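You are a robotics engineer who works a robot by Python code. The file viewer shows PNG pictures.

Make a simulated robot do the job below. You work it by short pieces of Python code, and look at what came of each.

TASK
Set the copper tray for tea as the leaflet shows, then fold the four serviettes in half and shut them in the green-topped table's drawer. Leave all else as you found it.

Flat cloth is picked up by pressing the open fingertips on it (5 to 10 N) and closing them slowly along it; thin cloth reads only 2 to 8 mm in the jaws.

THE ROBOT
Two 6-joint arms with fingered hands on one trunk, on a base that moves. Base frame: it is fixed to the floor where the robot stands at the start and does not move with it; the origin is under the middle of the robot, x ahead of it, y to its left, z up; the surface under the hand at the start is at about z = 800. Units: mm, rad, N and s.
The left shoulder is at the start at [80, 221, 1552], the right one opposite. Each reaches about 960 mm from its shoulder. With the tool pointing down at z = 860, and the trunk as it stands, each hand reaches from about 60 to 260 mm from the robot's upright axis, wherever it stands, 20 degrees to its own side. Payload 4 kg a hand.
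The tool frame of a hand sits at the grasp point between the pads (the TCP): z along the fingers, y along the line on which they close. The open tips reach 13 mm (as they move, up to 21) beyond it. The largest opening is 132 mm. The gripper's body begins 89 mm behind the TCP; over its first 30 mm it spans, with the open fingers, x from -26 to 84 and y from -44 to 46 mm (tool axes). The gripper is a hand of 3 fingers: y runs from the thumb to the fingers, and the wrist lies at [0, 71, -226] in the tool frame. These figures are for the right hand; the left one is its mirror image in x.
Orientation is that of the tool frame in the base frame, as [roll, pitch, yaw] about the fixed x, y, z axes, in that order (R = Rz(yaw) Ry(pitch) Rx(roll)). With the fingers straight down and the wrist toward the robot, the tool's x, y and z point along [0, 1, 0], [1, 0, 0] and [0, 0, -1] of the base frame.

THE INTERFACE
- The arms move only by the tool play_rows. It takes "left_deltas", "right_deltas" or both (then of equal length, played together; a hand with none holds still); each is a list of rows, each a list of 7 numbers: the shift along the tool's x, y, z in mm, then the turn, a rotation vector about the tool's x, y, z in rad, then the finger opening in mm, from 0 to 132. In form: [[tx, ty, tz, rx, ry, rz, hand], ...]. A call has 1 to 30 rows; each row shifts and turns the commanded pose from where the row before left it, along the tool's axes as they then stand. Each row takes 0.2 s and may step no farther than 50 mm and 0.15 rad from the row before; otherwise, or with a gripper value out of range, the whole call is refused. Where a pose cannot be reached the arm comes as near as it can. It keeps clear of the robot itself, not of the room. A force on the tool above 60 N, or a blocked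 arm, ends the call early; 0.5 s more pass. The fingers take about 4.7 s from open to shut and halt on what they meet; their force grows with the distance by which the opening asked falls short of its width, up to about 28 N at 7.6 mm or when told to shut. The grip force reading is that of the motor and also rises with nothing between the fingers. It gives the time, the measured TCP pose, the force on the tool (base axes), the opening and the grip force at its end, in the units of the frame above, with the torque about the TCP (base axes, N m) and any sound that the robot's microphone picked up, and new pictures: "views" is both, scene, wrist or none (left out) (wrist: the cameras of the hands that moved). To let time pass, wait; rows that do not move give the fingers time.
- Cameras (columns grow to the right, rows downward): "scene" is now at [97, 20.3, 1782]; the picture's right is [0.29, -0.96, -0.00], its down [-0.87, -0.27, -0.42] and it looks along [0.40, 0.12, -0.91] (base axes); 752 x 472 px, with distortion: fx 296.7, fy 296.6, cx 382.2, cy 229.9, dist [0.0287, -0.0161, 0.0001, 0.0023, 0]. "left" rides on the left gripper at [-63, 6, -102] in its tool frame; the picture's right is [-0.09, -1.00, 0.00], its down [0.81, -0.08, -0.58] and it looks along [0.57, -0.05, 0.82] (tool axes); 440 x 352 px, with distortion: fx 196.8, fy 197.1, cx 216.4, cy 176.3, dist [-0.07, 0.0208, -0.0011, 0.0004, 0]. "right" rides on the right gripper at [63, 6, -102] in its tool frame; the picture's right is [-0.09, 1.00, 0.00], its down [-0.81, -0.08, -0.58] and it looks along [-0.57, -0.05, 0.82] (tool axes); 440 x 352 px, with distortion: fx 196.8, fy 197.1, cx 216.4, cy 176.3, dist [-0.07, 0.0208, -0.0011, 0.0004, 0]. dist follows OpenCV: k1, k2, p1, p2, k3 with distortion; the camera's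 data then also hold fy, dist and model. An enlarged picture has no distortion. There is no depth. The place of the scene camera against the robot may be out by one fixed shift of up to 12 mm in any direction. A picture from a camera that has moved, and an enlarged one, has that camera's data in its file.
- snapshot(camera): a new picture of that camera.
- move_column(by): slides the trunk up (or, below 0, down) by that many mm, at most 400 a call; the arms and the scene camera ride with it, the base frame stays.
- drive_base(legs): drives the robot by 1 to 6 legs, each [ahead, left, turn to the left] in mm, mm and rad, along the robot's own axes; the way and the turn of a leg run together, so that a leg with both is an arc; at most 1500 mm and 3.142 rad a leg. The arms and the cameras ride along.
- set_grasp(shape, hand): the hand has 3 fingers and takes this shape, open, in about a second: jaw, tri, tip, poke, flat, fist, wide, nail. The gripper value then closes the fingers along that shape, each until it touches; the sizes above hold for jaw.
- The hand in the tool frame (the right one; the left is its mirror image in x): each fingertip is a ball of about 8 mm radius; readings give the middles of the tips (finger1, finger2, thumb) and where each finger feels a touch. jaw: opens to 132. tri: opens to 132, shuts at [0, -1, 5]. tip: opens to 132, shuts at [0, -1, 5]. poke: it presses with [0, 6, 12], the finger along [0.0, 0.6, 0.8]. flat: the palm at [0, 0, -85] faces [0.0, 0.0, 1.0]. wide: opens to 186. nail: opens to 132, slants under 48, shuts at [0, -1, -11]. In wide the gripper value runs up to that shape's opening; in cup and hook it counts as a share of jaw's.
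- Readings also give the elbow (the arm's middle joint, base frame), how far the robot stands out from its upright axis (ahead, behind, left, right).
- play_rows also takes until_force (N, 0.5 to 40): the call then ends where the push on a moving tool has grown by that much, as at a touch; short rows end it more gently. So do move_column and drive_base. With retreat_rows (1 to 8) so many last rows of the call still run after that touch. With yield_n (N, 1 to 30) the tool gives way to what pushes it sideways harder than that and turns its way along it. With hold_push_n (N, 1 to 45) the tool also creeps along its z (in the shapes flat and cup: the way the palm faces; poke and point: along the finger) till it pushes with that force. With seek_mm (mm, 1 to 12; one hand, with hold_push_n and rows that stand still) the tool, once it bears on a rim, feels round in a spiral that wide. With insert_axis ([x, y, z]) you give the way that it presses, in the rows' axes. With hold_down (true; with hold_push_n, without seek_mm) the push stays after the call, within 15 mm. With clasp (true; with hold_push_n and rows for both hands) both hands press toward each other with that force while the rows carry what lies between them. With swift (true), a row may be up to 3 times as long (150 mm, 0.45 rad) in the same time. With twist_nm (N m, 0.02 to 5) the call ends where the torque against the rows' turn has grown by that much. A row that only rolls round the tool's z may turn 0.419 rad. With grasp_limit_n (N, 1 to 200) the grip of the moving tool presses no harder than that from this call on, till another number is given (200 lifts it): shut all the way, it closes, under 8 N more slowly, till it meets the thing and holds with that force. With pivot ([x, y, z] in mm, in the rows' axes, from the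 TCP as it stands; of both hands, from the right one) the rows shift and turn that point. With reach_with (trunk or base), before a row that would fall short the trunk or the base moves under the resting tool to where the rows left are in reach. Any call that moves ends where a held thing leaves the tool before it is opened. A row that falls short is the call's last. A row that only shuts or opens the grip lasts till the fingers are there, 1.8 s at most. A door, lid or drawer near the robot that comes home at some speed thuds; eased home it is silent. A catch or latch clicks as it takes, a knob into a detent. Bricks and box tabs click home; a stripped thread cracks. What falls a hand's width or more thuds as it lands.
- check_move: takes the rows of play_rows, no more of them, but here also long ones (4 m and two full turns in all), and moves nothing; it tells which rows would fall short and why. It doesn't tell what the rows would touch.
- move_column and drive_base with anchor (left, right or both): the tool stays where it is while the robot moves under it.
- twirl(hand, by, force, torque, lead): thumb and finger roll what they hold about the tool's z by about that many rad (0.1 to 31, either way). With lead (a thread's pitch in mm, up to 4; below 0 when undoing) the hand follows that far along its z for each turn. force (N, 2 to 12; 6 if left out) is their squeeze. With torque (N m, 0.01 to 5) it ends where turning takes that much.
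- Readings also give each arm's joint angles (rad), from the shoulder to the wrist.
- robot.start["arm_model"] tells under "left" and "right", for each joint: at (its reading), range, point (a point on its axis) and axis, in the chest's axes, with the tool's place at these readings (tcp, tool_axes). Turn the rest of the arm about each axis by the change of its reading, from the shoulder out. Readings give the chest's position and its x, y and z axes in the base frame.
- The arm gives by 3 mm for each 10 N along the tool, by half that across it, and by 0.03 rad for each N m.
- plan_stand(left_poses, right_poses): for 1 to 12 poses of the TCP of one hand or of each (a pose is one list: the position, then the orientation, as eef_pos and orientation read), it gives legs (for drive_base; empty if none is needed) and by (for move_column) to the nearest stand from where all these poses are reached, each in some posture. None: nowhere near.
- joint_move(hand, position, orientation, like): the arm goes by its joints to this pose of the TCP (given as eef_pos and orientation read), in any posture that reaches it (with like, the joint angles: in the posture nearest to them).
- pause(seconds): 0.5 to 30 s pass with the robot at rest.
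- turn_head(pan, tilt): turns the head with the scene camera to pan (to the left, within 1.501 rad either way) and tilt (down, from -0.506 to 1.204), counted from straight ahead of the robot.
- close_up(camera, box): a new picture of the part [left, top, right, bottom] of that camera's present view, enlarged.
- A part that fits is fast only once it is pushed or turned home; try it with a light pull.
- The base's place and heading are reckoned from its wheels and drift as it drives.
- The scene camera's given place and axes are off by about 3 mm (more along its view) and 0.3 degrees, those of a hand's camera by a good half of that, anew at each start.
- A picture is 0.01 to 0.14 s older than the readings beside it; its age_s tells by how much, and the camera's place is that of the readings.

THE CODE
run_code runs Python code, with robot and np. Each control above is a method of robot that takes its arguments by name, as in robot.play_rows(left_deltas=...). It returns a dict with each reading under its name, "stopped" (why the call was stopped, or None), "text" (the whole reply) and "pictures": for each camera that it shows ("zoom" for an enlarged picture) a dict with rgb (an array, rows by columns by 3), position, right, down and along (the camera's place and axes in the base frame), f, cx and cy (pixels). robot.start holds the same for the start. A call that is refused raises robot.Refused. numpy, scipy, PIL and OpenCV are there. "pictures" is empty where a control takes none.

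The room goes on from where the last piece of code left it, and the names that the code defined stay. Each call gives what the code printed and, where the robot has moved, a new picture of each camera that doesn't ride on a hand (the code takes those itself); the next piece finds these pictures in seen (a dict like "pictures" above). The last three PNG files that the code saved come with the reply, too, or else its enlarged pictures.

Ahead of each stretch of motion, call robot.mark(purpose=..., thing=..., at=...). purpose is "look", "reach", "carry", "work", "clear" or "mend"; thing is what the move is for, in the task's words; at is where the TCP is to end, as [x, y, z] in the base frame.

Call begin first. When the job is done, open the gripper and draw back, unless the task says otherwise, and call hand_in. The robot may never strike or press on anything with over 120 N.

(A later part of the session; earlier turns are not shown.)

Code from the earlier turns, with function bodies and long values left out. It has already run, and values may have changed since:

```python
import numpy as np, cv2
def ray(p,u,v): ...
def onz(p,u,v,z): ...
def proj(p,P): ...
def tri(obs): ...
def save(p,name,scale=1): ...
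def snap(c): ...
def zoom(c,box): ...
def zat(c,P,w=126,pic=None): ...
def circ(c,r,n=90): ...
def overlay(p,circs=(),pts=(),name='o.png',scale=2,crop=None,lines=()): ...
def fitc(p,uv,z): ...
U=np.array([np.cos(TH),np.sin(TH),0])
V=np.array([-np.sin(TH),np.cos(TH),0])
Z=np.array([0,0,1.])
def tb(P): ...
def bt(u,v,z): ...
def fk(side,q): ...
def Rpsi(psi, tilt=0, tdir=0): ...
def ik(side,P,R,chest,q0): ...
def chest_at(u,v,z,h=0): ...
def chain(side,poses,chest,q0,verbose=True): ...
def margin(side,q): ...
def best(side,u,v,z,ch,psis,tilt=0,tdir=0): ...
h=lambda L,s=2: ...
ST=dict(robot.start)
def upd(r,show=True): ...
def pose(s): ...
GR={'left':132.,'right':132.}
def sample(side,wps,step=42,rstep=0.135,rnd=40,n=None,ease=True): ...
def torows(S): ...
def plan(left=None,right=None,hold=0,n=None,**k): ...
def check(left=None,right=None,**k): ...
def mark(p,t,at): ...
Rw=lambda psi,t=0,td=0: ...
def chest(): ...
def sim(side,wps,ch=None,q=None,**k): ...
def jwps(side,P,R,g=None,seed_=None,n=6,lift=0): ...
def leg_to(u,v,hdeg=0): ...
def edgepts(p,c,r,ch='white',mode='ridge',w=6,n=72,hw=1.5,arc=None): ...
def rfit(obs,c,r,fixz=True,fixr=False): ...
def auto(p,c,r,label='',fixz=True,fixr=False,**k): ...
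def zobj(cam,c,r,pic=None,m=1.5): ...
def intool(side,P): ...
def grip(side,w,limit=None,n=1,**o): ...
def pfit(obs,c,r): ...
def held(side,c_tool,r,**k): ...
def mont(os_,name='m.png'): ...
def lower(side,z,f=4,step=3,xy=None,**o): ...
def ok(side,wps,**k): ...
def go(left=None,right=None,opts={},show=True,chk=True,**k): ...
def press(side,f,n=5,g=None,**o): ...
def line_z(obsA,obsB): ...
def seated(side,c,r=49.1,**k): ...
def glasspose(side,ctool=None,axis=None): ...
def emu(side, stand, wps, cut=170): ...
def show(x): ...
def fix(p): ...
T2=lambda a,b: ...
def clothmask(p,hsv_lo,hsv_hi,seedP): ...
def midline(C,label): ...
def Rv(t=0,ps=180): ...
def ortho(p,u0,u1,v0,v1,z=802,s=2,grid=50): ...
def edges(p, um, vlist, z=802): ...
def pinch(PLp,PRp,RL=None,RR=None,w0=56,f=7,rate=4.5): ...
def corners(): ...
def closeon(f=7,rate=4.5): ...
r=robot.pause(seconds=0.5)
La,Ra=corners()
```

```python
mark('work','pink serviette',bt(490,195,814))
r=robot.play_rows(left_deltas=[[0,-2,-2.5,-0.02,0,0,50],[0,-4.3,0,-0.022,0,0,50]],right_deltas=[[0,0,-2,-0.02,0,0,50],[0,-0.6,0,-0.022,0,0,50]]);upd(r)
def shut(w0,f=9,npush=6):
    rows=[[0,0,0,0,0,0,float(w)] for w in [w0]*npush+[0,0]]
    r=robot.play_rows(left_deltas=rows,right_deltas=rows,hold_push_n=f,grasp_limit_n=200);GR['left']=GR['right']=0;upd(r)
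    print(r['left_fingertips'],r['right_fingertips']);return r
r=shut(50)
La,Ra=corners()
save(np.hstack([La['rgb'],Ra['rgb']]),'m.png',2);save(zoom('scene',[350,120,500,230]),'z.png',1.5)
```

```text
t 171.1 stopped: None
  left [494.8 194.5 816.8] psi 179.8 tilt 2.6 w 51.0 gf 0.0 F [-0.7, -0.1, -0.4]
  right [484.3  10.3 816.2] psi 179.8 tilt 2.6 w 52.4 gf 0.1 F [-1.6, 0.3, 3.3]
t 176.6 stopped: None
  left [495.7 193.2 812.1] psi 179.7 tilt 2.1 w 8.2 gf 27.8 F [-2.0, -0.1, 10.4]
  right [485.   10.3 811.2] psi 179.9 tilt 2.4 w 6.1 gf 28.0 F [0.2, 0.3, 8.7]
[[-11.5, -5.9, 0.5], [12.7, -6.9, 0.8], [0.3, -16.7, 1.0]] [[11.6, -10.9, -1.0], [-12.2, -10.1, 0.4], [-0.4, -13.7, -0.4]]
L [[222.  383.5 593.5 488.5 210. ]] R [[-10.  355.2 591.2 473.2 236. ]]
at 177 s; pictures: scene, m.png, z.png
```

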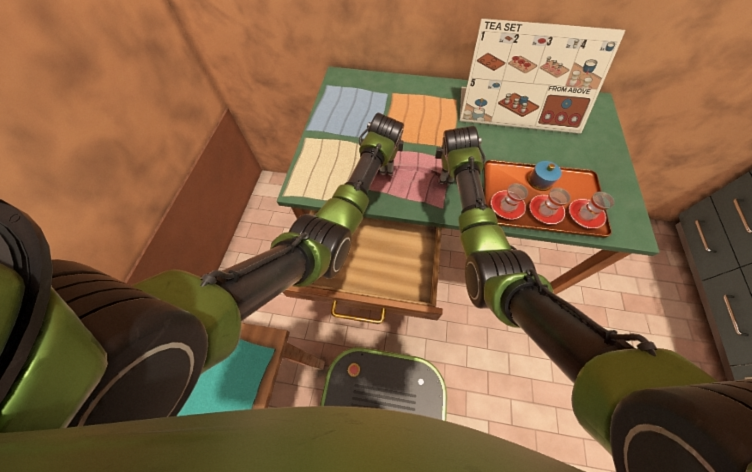

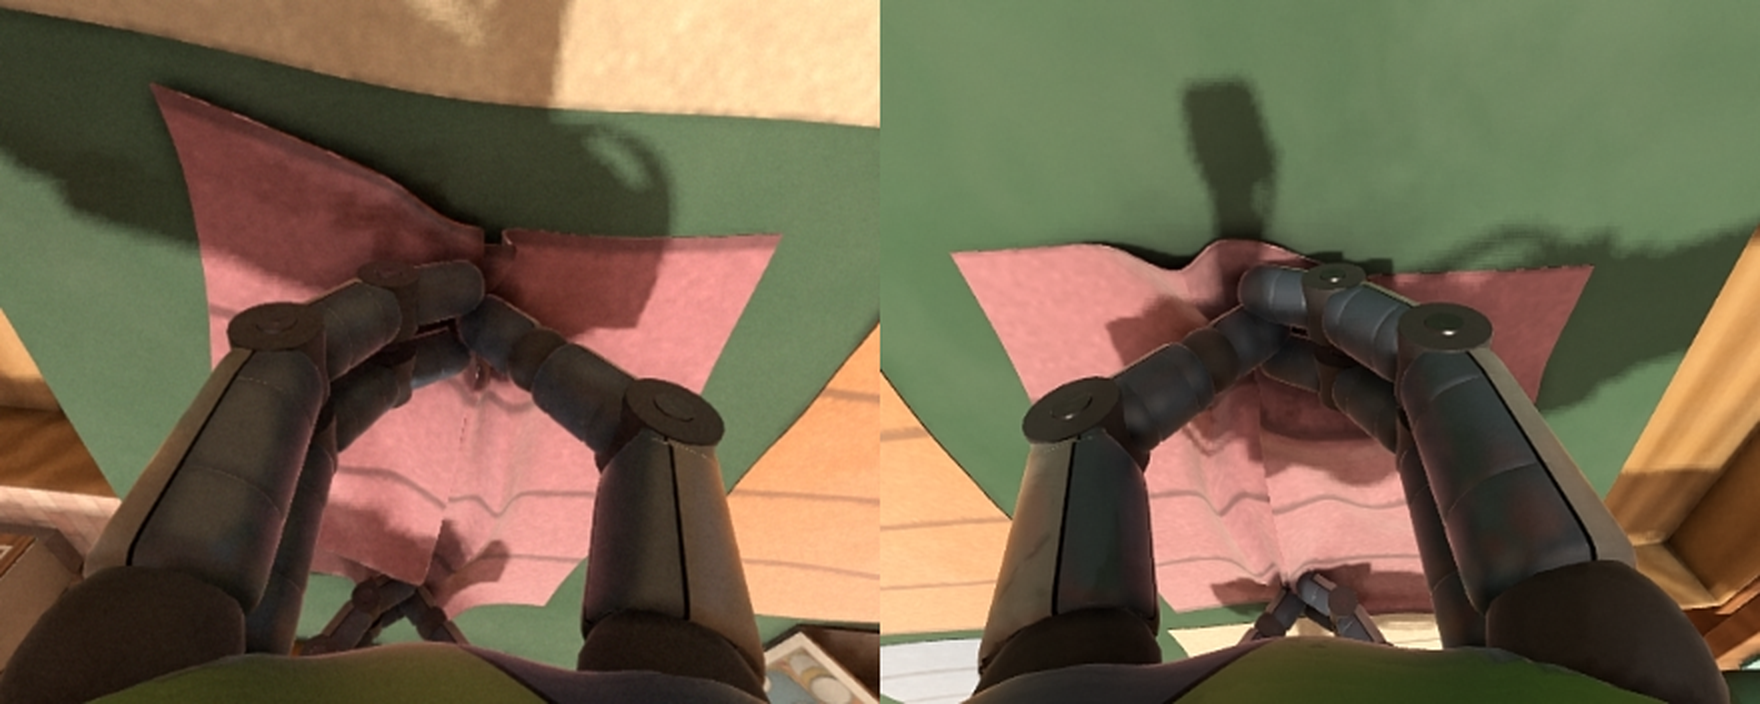

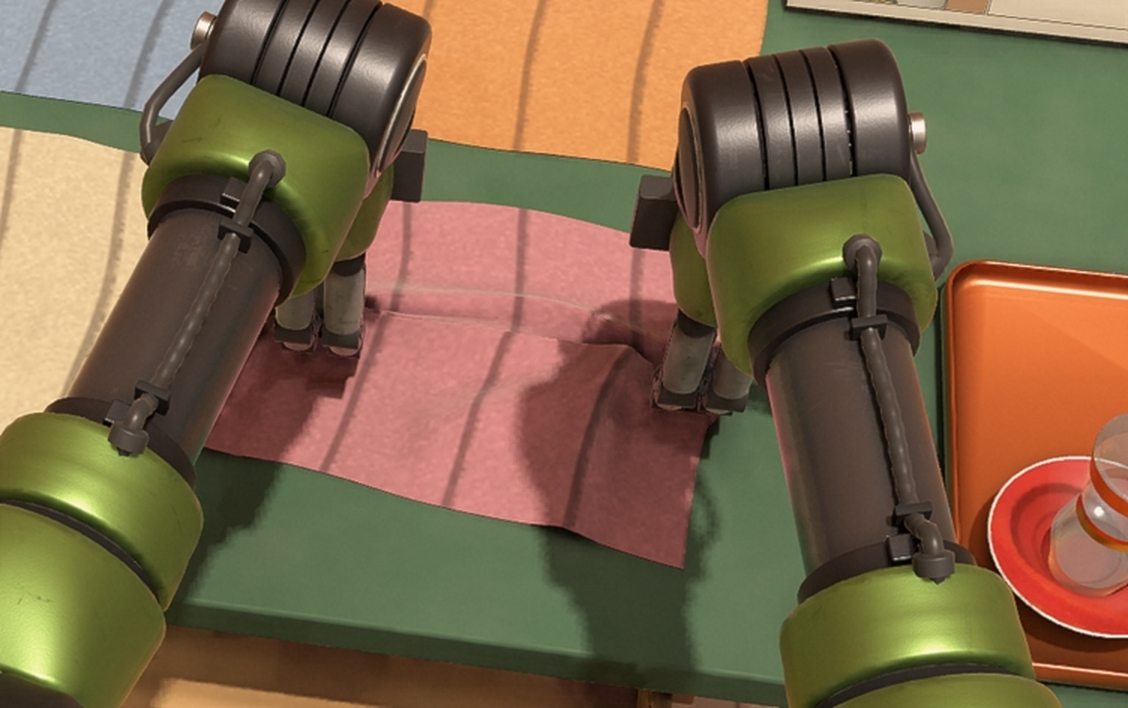

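```python
PL,RL=pose('left');PR,RR=pose('right')
mark('work','pink serviette',PL+Z*130)
r=go(left=[(PL+Z*45,)],right=[(PR+Z*45,)],step=12)
print(r['left_fingertips'],r['right_fingertips'])
save(np.hstack([snap('left')['rgb'],snap('right')['rgb']]),'m.png',2);save(zoom('scene',[350,110,500,230]),'z.png',1.5)
```

```text
t 178.1 stopped: None
  left [495.2 193.6 851.9] psi 179.7 tilt 2.6 w 7.1 gf 28.0 F [-0.8, 0.2, -0.9]
  right [484.6  10.3 851.3] psi 179.8 tilt 2.8 w 6.1 gf 27.6 F [0.1, -0.2, -0.5]
[[-11.5, -5.9, 0.5], [12.2, -6.1, 2.0], [0.3, -16.7, 1.0]] [[11.6, -10.9, -1.0], [-12.2, -10.1, 0.4], [-0.4, -13.7, -0.4]]
at 178 s; pictures: scene, m.png, z.png
```

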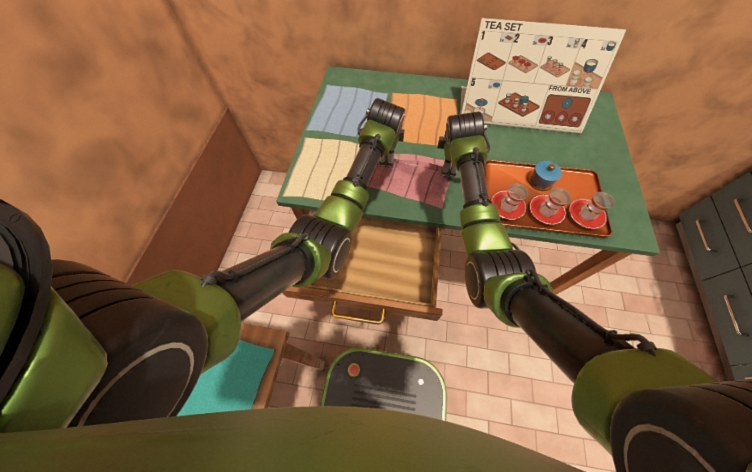

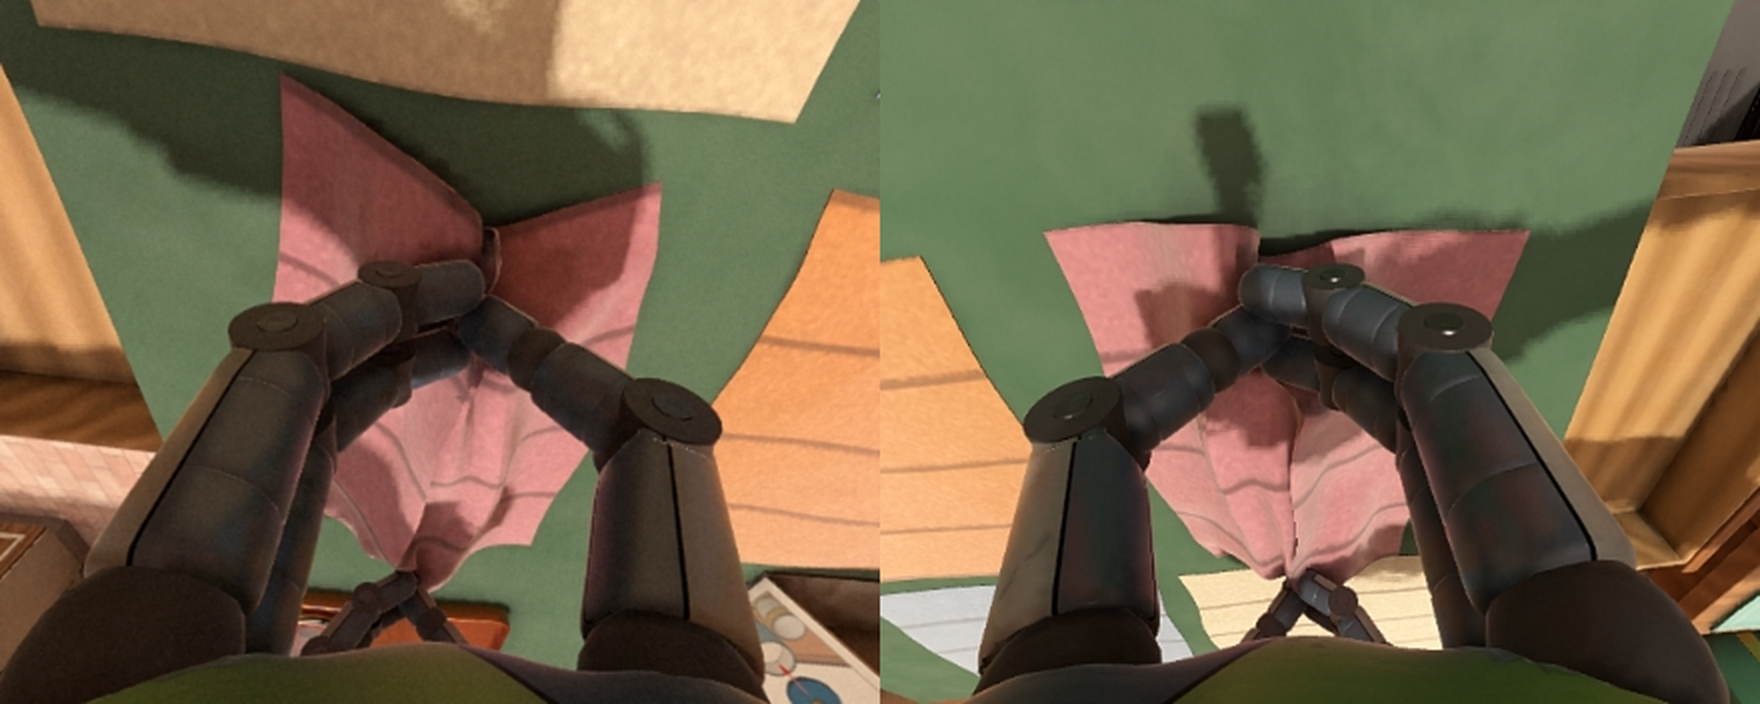

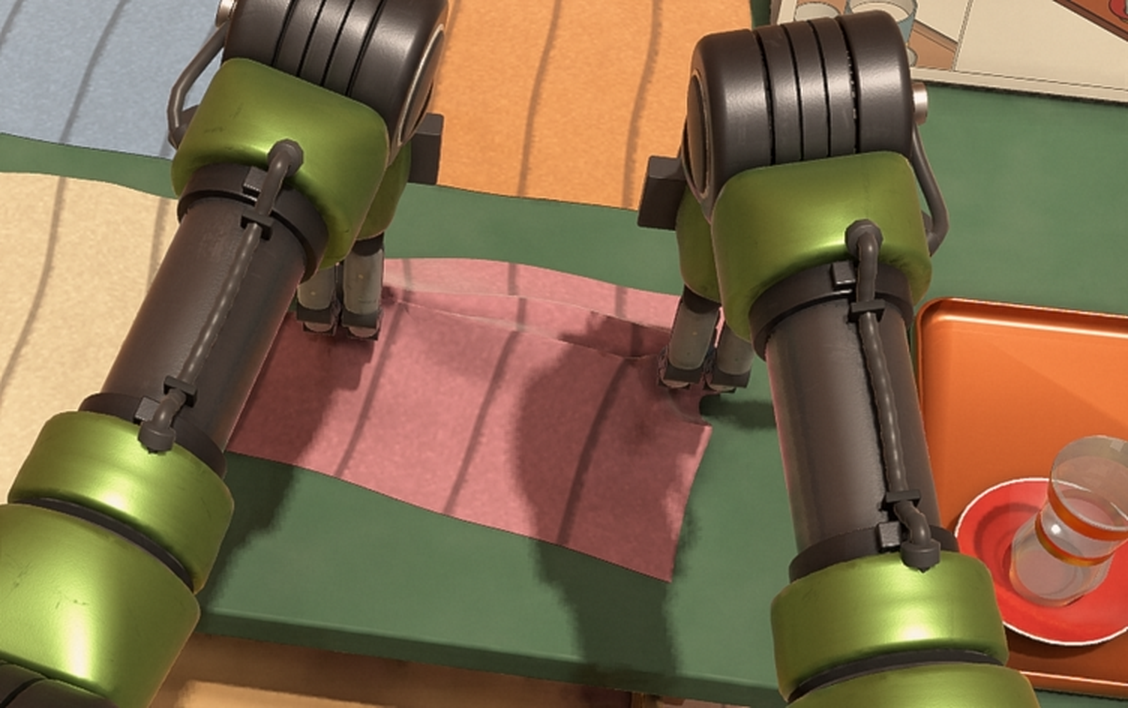

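```python
def both(wps,**k):
    # wps: (u,vcentre,z,tilt[,grip]); hands keep their spacing
    L=[(bt(w[0]+DU/2,w[1]+SP/2,w[2]),Rv(w[3]))+tuple(w[4:]) for w in wps];R_=[(bt(w[0]-DU/2,w[1]-SP/2,w[2]),Rv(w[3]))+tuple(w[4:]) for w in wps]
    return L,R_
SP=184;DU=0
L_,R_=both([(490,102,925,0),(440,115,950,0)])
sim('left',L_);sim('right',R_)
r=go(left=L_,right=R_,step=22)
save(np.hstack([snap('left')['rgb'],snap('right')['rgb']]),'m.png',2);save(zoom('scene',[340,100,500,240]),'z.png',1.5)
```

```text
left worst err 0.0 min margin 0.06 [-0.23  0.48  1.62 -0.15 -1.42 -2.94] elbow [  63.  279. 1035.] wrist [ 369.  207. 1176.]
right worst err 0.0 min margin 0.08 [-0.27  0.5   1.6  -0.17 -1.41 -2.91] elbow [  65.  -59. 1038.] wrist [ 369.   23. 1176.]
t 180.1 stopped: None
  left [440.2 207.7 949.7] psi 180.0 tilt 0.4 w 6.8 gf 28.0 F [-0.8, 0.2, -0.8]
  right [440.5  23.2 949.2] psi -179.7 tilt 0.3 w 6.1 gf 28.1 F [0.1, -0.6, -0.2]
at 181 s; pictures: scene, m.png, z.png
```

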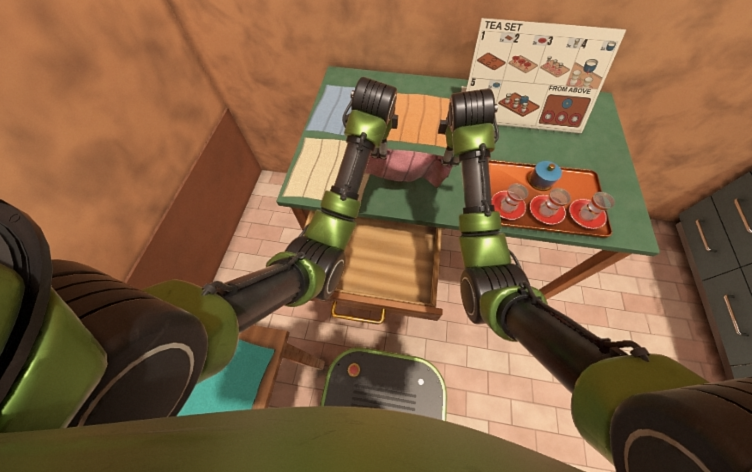

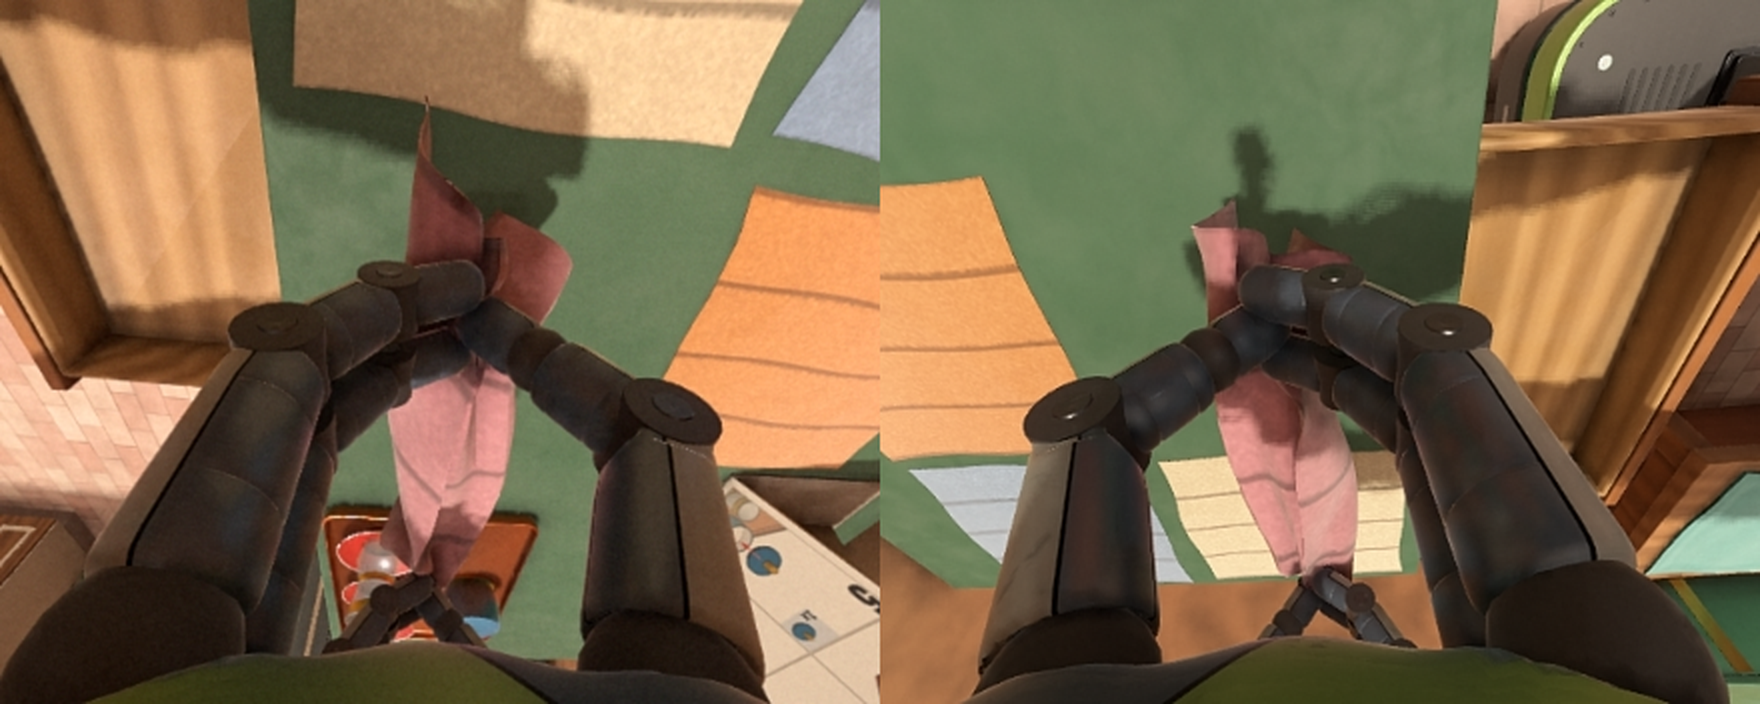

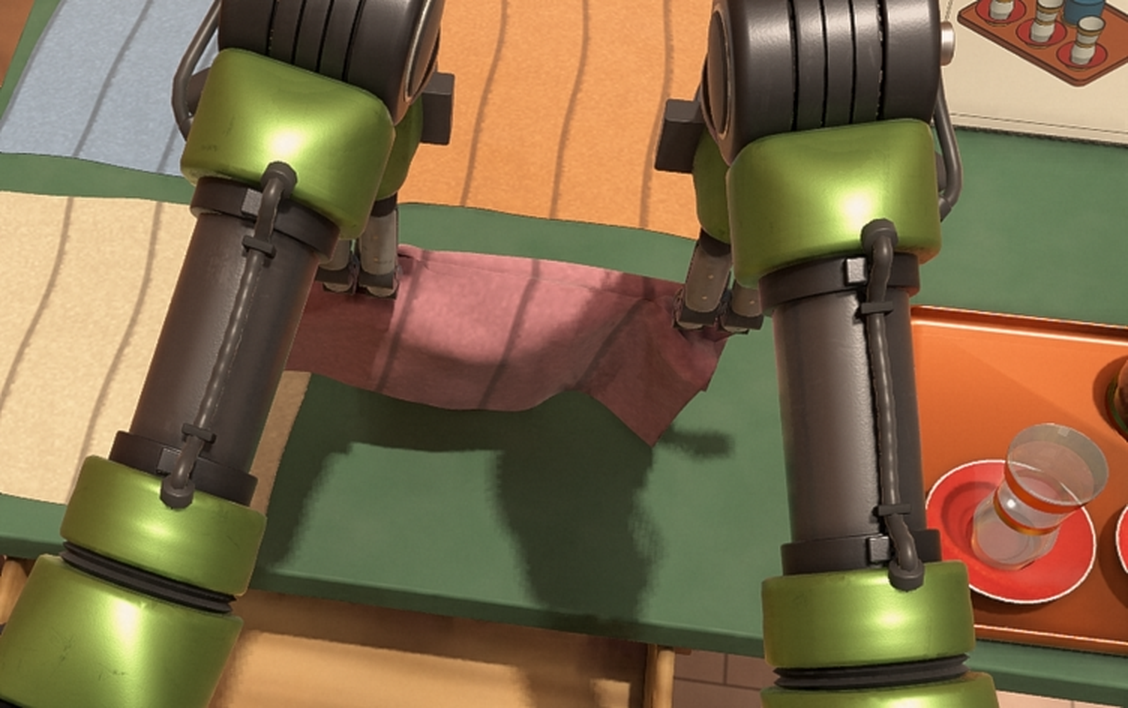

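```python
La=snap('left');Ra=snap('right')
for z in (690,695,700,705,710):
    print(z,'L floor corner',tb(onz(La,*h([(107,334)])[0],z)),'front junction',tb(onz(La,*h([(8,40)])[0],z)),'R floor corner',tb(onz(Ra,*h([(1707-880,163)])[0],z)),tb(onz(Ra,*h([(1580-880,475)])[0],z)))
for z in (755,760,765,770): print(z,'R top of right wall',tb(onz(Ra,*h([(1490-880,152)])[0],z)),tb(onz(Ra,*h([(1490-880,125)])[0],z)),'L',tb(onz(La,*h([(200,368)])[0],z)),tb(onz(La,*h([(200,383)])[0],z)))
save(np.hstack([zoom('left',[0,0,250,200])['rgb'],zoom('right',[280,40,440,260])['rgb'][:351] ]),'m.png',2)
lay=[(428,150,925,3),(338,152,832,12),(275,153,782,18),(200,153,728,20)]
L_,R_=both(lay);sim('left',L_);sim('right',R_);check(L_,R_,step=20);
```

```text
690 L floor corner [ 81.    6.7 690. ] front junction [108.6 272.1 690. ] R floor corner [ 90.8  42.8 690. ] [ 70.7 478.6 690. ]
695 L floor corner [ 85.9  10.4 695. ] front junction [113.1 272.1 695. ] R floor corner [ 95.6  41.6 695. ] [ 75.7 471.4 695. ]
700 L floor corner [ 90.8  14.1 700. ] front junction [117.6 272.1 700. ] R floor corner [100.3  40.5 700. ] [ 80.7 464.3 700. ]
705 L floor corner [ 95.7  17.7 705. ] front junction [122.1 272.1 705. ] R floor corner [105.1  39.3 705. ] [ 85.7 457.1 705. ]
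710 L floor corner [100.5  21.4 710. ] front junction [126.6 272.1 710. ] R floor corner [109.8  38.2 710. ] [ 90.8 450.  710. ]
755 R top of right wall [314.    9.9 755. ] [316.5  -7.1 755. ] L [225.5  22.7 755. ] [220.6   3.1 755. ]
760 R top of right wall [316.   9. 760.] [318.5  -7.7 760. ] L [229.   26.9 760. ] [224.2   7.6 760. ]
765 R top of right wall [318.1   8.2 765. ] [320.5  -8.3 765. ] L [232.5  31.1 765. ] [227.7  12.2 765. ]
770 R top of right wall [320.1   7.3 770. ] [322.5  -8.8 770. ] L [236.   35.3 770. ] [231.3  16.7 770. ]
left worst err 0.0 min margin 0.02 [-0.4  -0.43  1.89 -0.7  -0.55 -2.31] elbow [-252.  375.  994.] wrist [ 56. 245. 916.]
right worst err 0.0 min margin 0.12 [-0.73 -0.3   1.79 -0.91 -0.82 -2.  ] elbow [-195. -164.  981.] wrist [ 56.  61. 916.]
19 rows: every row is in reach
left fingertips at the last pose, as now bent (base frame): [[248.0, 218.0, 728.0], [244.0, 194.0, 727.0], [256.0, 204.0, 732.0]]
right fingertips at the last pose, as now bent (base frame): [[216.0, 13.0, 733.0], [220.0, 36.0, 731.0], [221.0, 24.0, 733.0]]
at 182 s; pictures: scene, m.png
```

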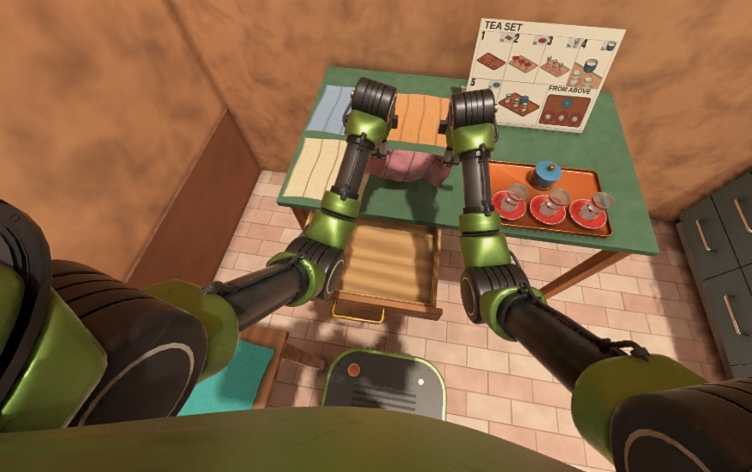

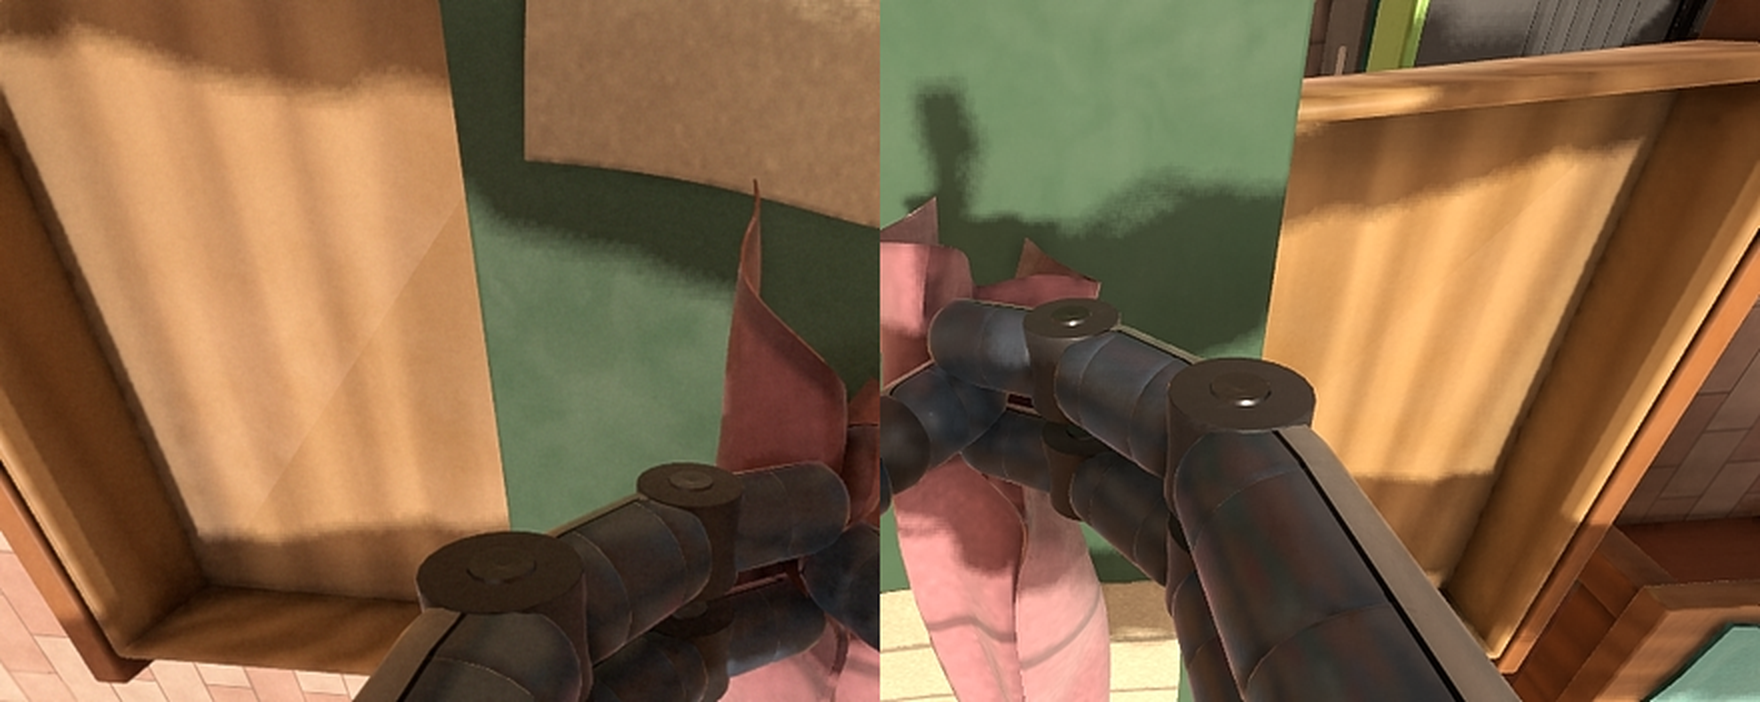

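```python
lay=[(428,146,925,3),(338,152,832,12),(275,154,783,18),(202,154,735,20)]
L_,R_=both(lay);mark('carry','pink serviette',bt(202,154,728))
r=go(left=L_,right=R_,step=18,rnd=30)
def look3(box=[310,170,480,330]):
    save(np.hstack([snap('left')['rgb'],snap('right')['rgb']]),'m.png',2);save(zoom('scene',box),'z.png',1.5)
look3()
```

```text
t 185.2 stopped: stopped in row 15 (right hand): the held thing left the tool; the commanded pose is now the measured one
  left [272.1 245.3 781.2] psi -179.9 tilt 18.2 w 6.8 gf 28.2 F [-0.1, 0.3, -0.3]
  right [272.1  62.  781.7] psi 179.8 tilt 18.1 w 4.4 gf 0.1 F [0.3, 0.0, -0.5]
at 186 s; pictures: scene, m.png, z.png
```

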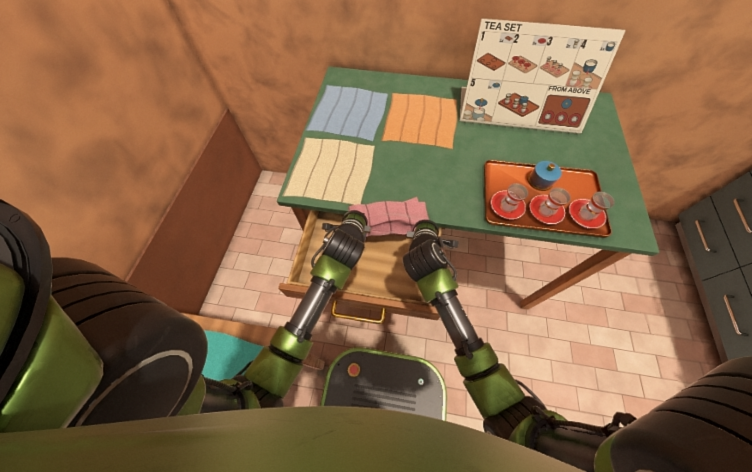

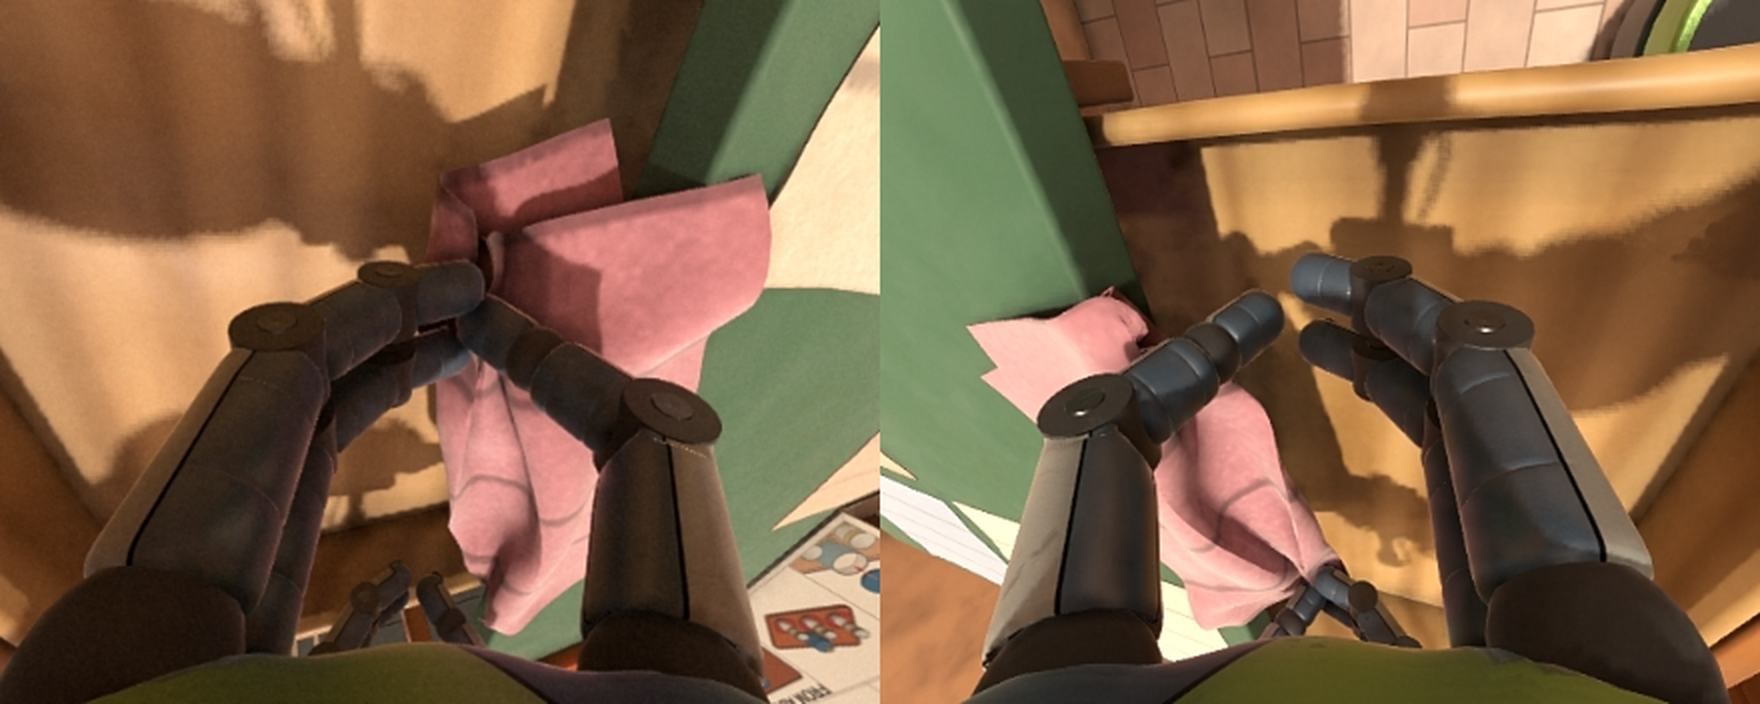

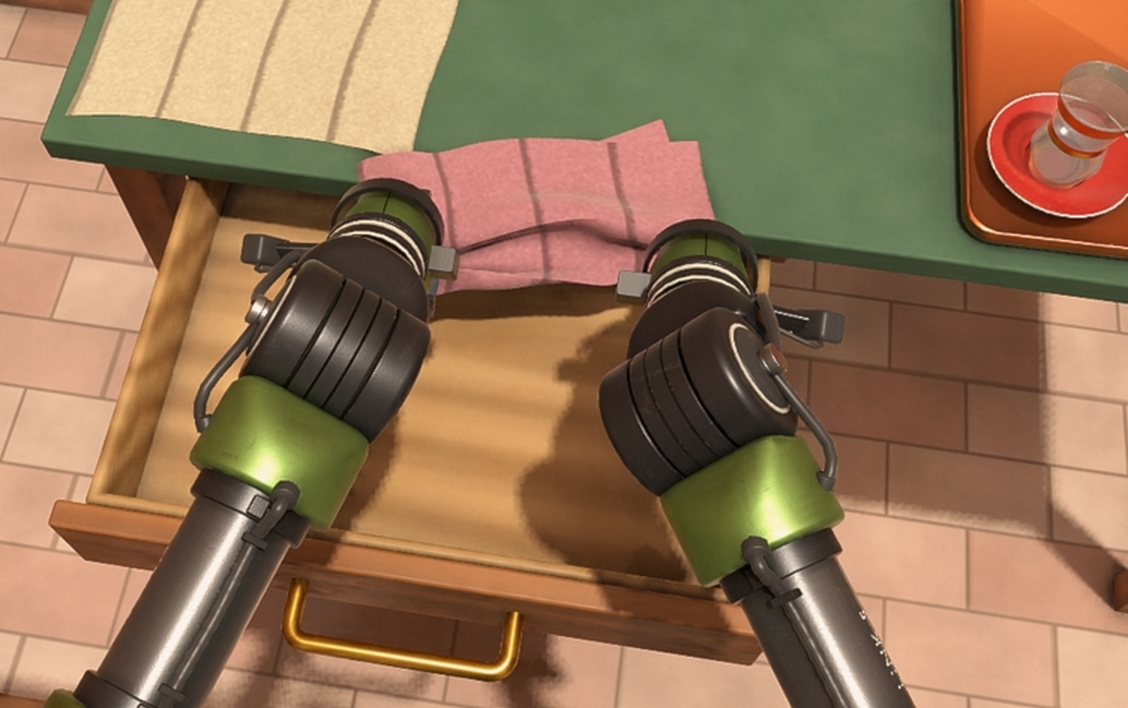

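```python
Ra=snap('right');La=snap('left');Sa=fix(snap('scene'))
zr=zoom('right',[30,120,230,320]);zl=zoom('left',[190,170,340,330]);zs=fix(zoom('scene',[345,185,440,245]))
save(zr,'a.png',2.5);save(zl,'b.png',2.5);save(zs,'c.png',1.5)
```

```text
at 186 s; pictures: a.png, b.png, c.png
```

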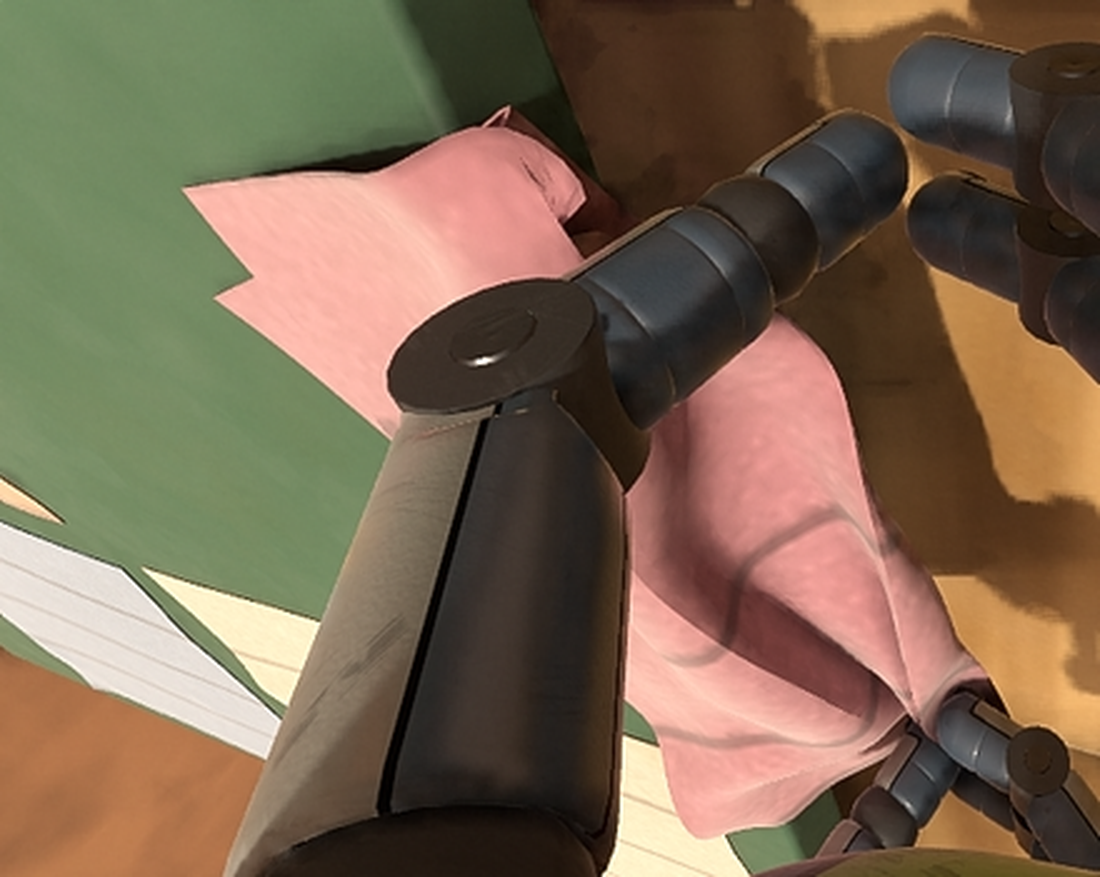

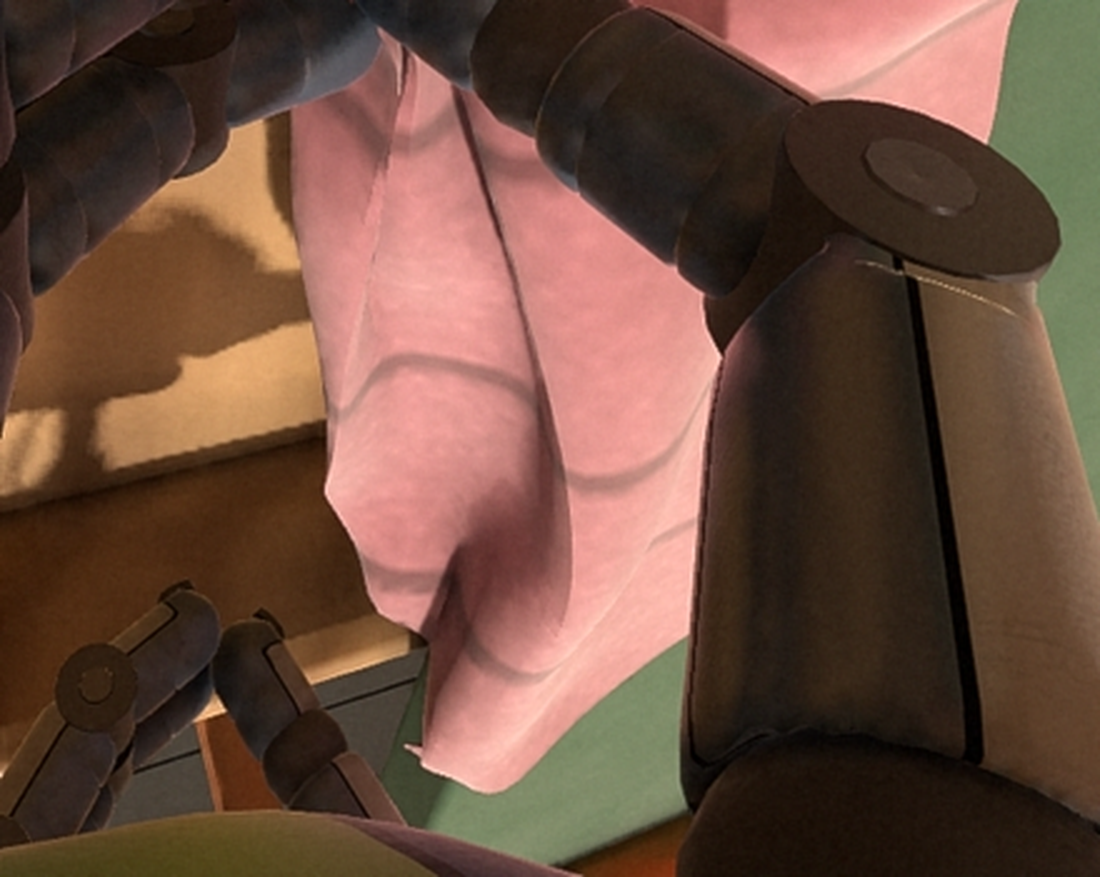

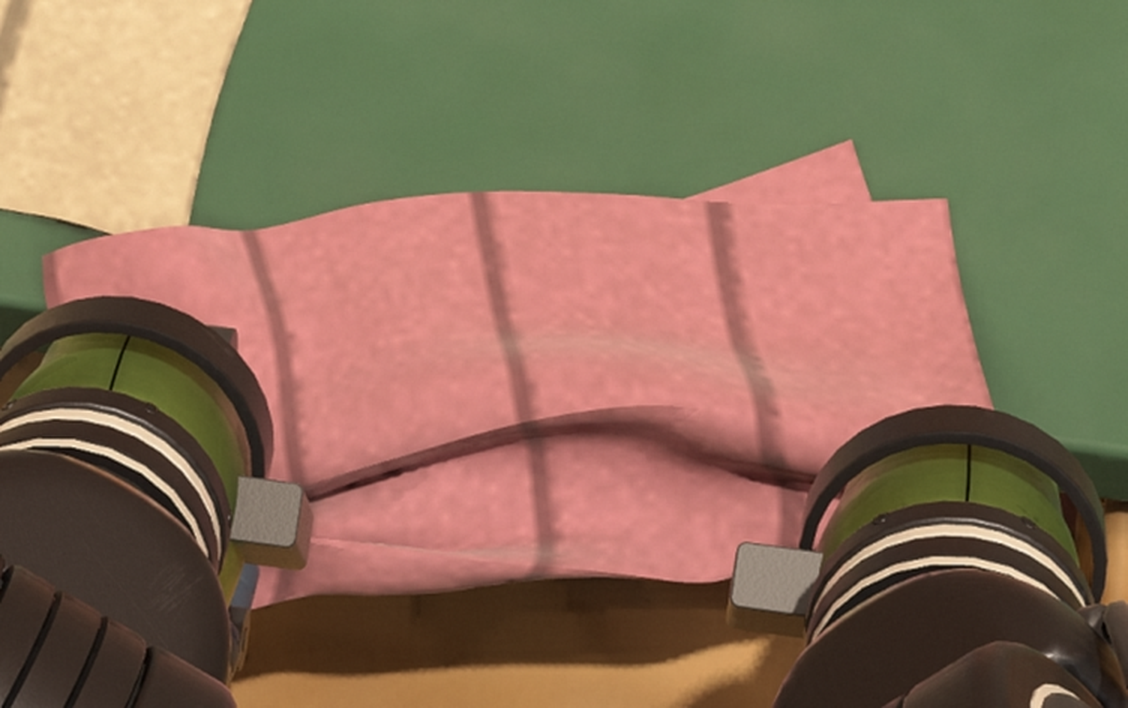

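```python
zl2=dict(zl);zl2['position']=np.array(zl['position'])+bt(2,-7,0)
for n,a,b in [('tip',(510,106),(405,748)),('mid stripe front',(885,545),(333,420)),('mid stripe crest',(835,512),(400,358)),('mid stripe crease',(740,580),(533,385)),('hump right',(470,135),(490,790))]:
    X,e=tri([(zr,*h([a],2.5)[0]),(zl2,*h([b],2.5)[0])]);print(n,tb(X),e)
X,e=tri([(zs,*h([(545,572)],1.5)[0]),(zl,*h([(333,420)],2.5)[0])]);print('mid stripe S+L',tb(X),e)
for v in (60,80,95,110):
    out=[]
    for px in [(325,490),(368,575),(380,615),(430,640),(428,700)]:
        o_,d_=ray(zl2,*h([px],2.5)[0]);t=(v-o_@V)/(d_@V);out.append(tb(o_+t*d_)[[0,2]])
    print('v',v,np.array(out).ravel())
for v in (30,45,60,80,100):
    out=[]
    for px in [(585,200),(620,215),(575,260),(780,315),(830,370)]:
        o_,d_=ray(zr,*h([px],2.5)[0]);t=(v-o_@V)/(d_@V);out.append(tb(o_+t*d_)[[0,2]])
    print('R v',v,np.array(out).ravel())
print('top corners',tb(onz(zs,*h([(947,199)],1.5)[0],804)),tb(onz(zs,*h([(852,140)],1.5)[0],802)),tb(onz(zs,*h([(45,256)],1.5)[0],806)))
```

```text
tip [317.5  39.1 802.5] [3.2, 3.2]
mid stripe front [289.8 150.3 784.5] [0.8, 0.8]
mid stripe crest [305.1 152.9 777.5] [0.9, 0.9]
mid stripe crease [321.9 160.5 793.8] [1.8, 1.8]
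hump right [327.3  42.2 810.8] [3.6, 3.6]
mid stripe S+L [286.6 156.9 783.5] [0.8, 0.8]
v 60 [312.5 747.4 315.1 770.4 314.3 779.7 323.3 787.9 317.6 799.1]
v 80 [306.1 758.1 308.4 779.2 307.7 787.8 316.  795.3 310.8 805.6]
v 95 [301.2 766.2 303.4 785.8 302.8 793.8 310.5 800.8 305.6 810.4]
v 110 [296.4 774.2 298.5 792.4 297.9 799.8 305.  806.3 300.5 815.2]
R v 30 [279.7 836.2 275.3 837.6 274.9 843.4 257.5 846.  252.5 849.8]
R v 45 [301.9 815.6 295.4 817.7 294.9 826.3 269.  830.1 261.5 835.7]
R v 60 [324.2 795.  315.6 797.8 314.8 809.2 280.4 814.2 270.5 821.7]
R v 80 [353.8 767.5 342.4 771.3 341.4 786.4 295.7 793.1 282.5 803.1]
R v 100 [383.5 740.  369.2 744.7 368.  763.6 311.  772.  294.5 784.4]
top corners [401.7  65.  804. ] [418.3  91.7 802. ] [347.5 298.6 806. ]
at 186 s; pictures: none, as the robot has not moved
```

```python
G=bt(311,82,791);Rm=Rv(58)
mark('mend','pink serviette',G)
wr=[(bt(262,72,792),Rv(40),30),(G-U*36+Z*2,Rm,46)]
sim('right',wr)
r=go(right=wr,step=25,rnd=10)
Rb=snap('right');overlay(Rb,pts=[G,bt(304,92,785),bt(289,152,784),bt(318,39,802)],name='r.png',scale=3)
```

```text
right worst err 0.0 min margin 0.65 [-0.81 -0.23  1.54 -1.98 -0.89 -1.11] elbow [-176. -150.  977.] wrist [ 46.  82. 853.]
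t 187.7 stopped: None
  left [272.1 245.3 781. ] psi -179.9 tilt 18.1 w 6.8 gf 27.8 F [-0.9, 0.2, -0.3]
  right [275.3  82.2 793.3] psi -179.9 tilt 58.0 w 44.2 gf 0.0 F [0.3, -0.6, -1.1]
at 188 s; pictures: scene, r.png
```

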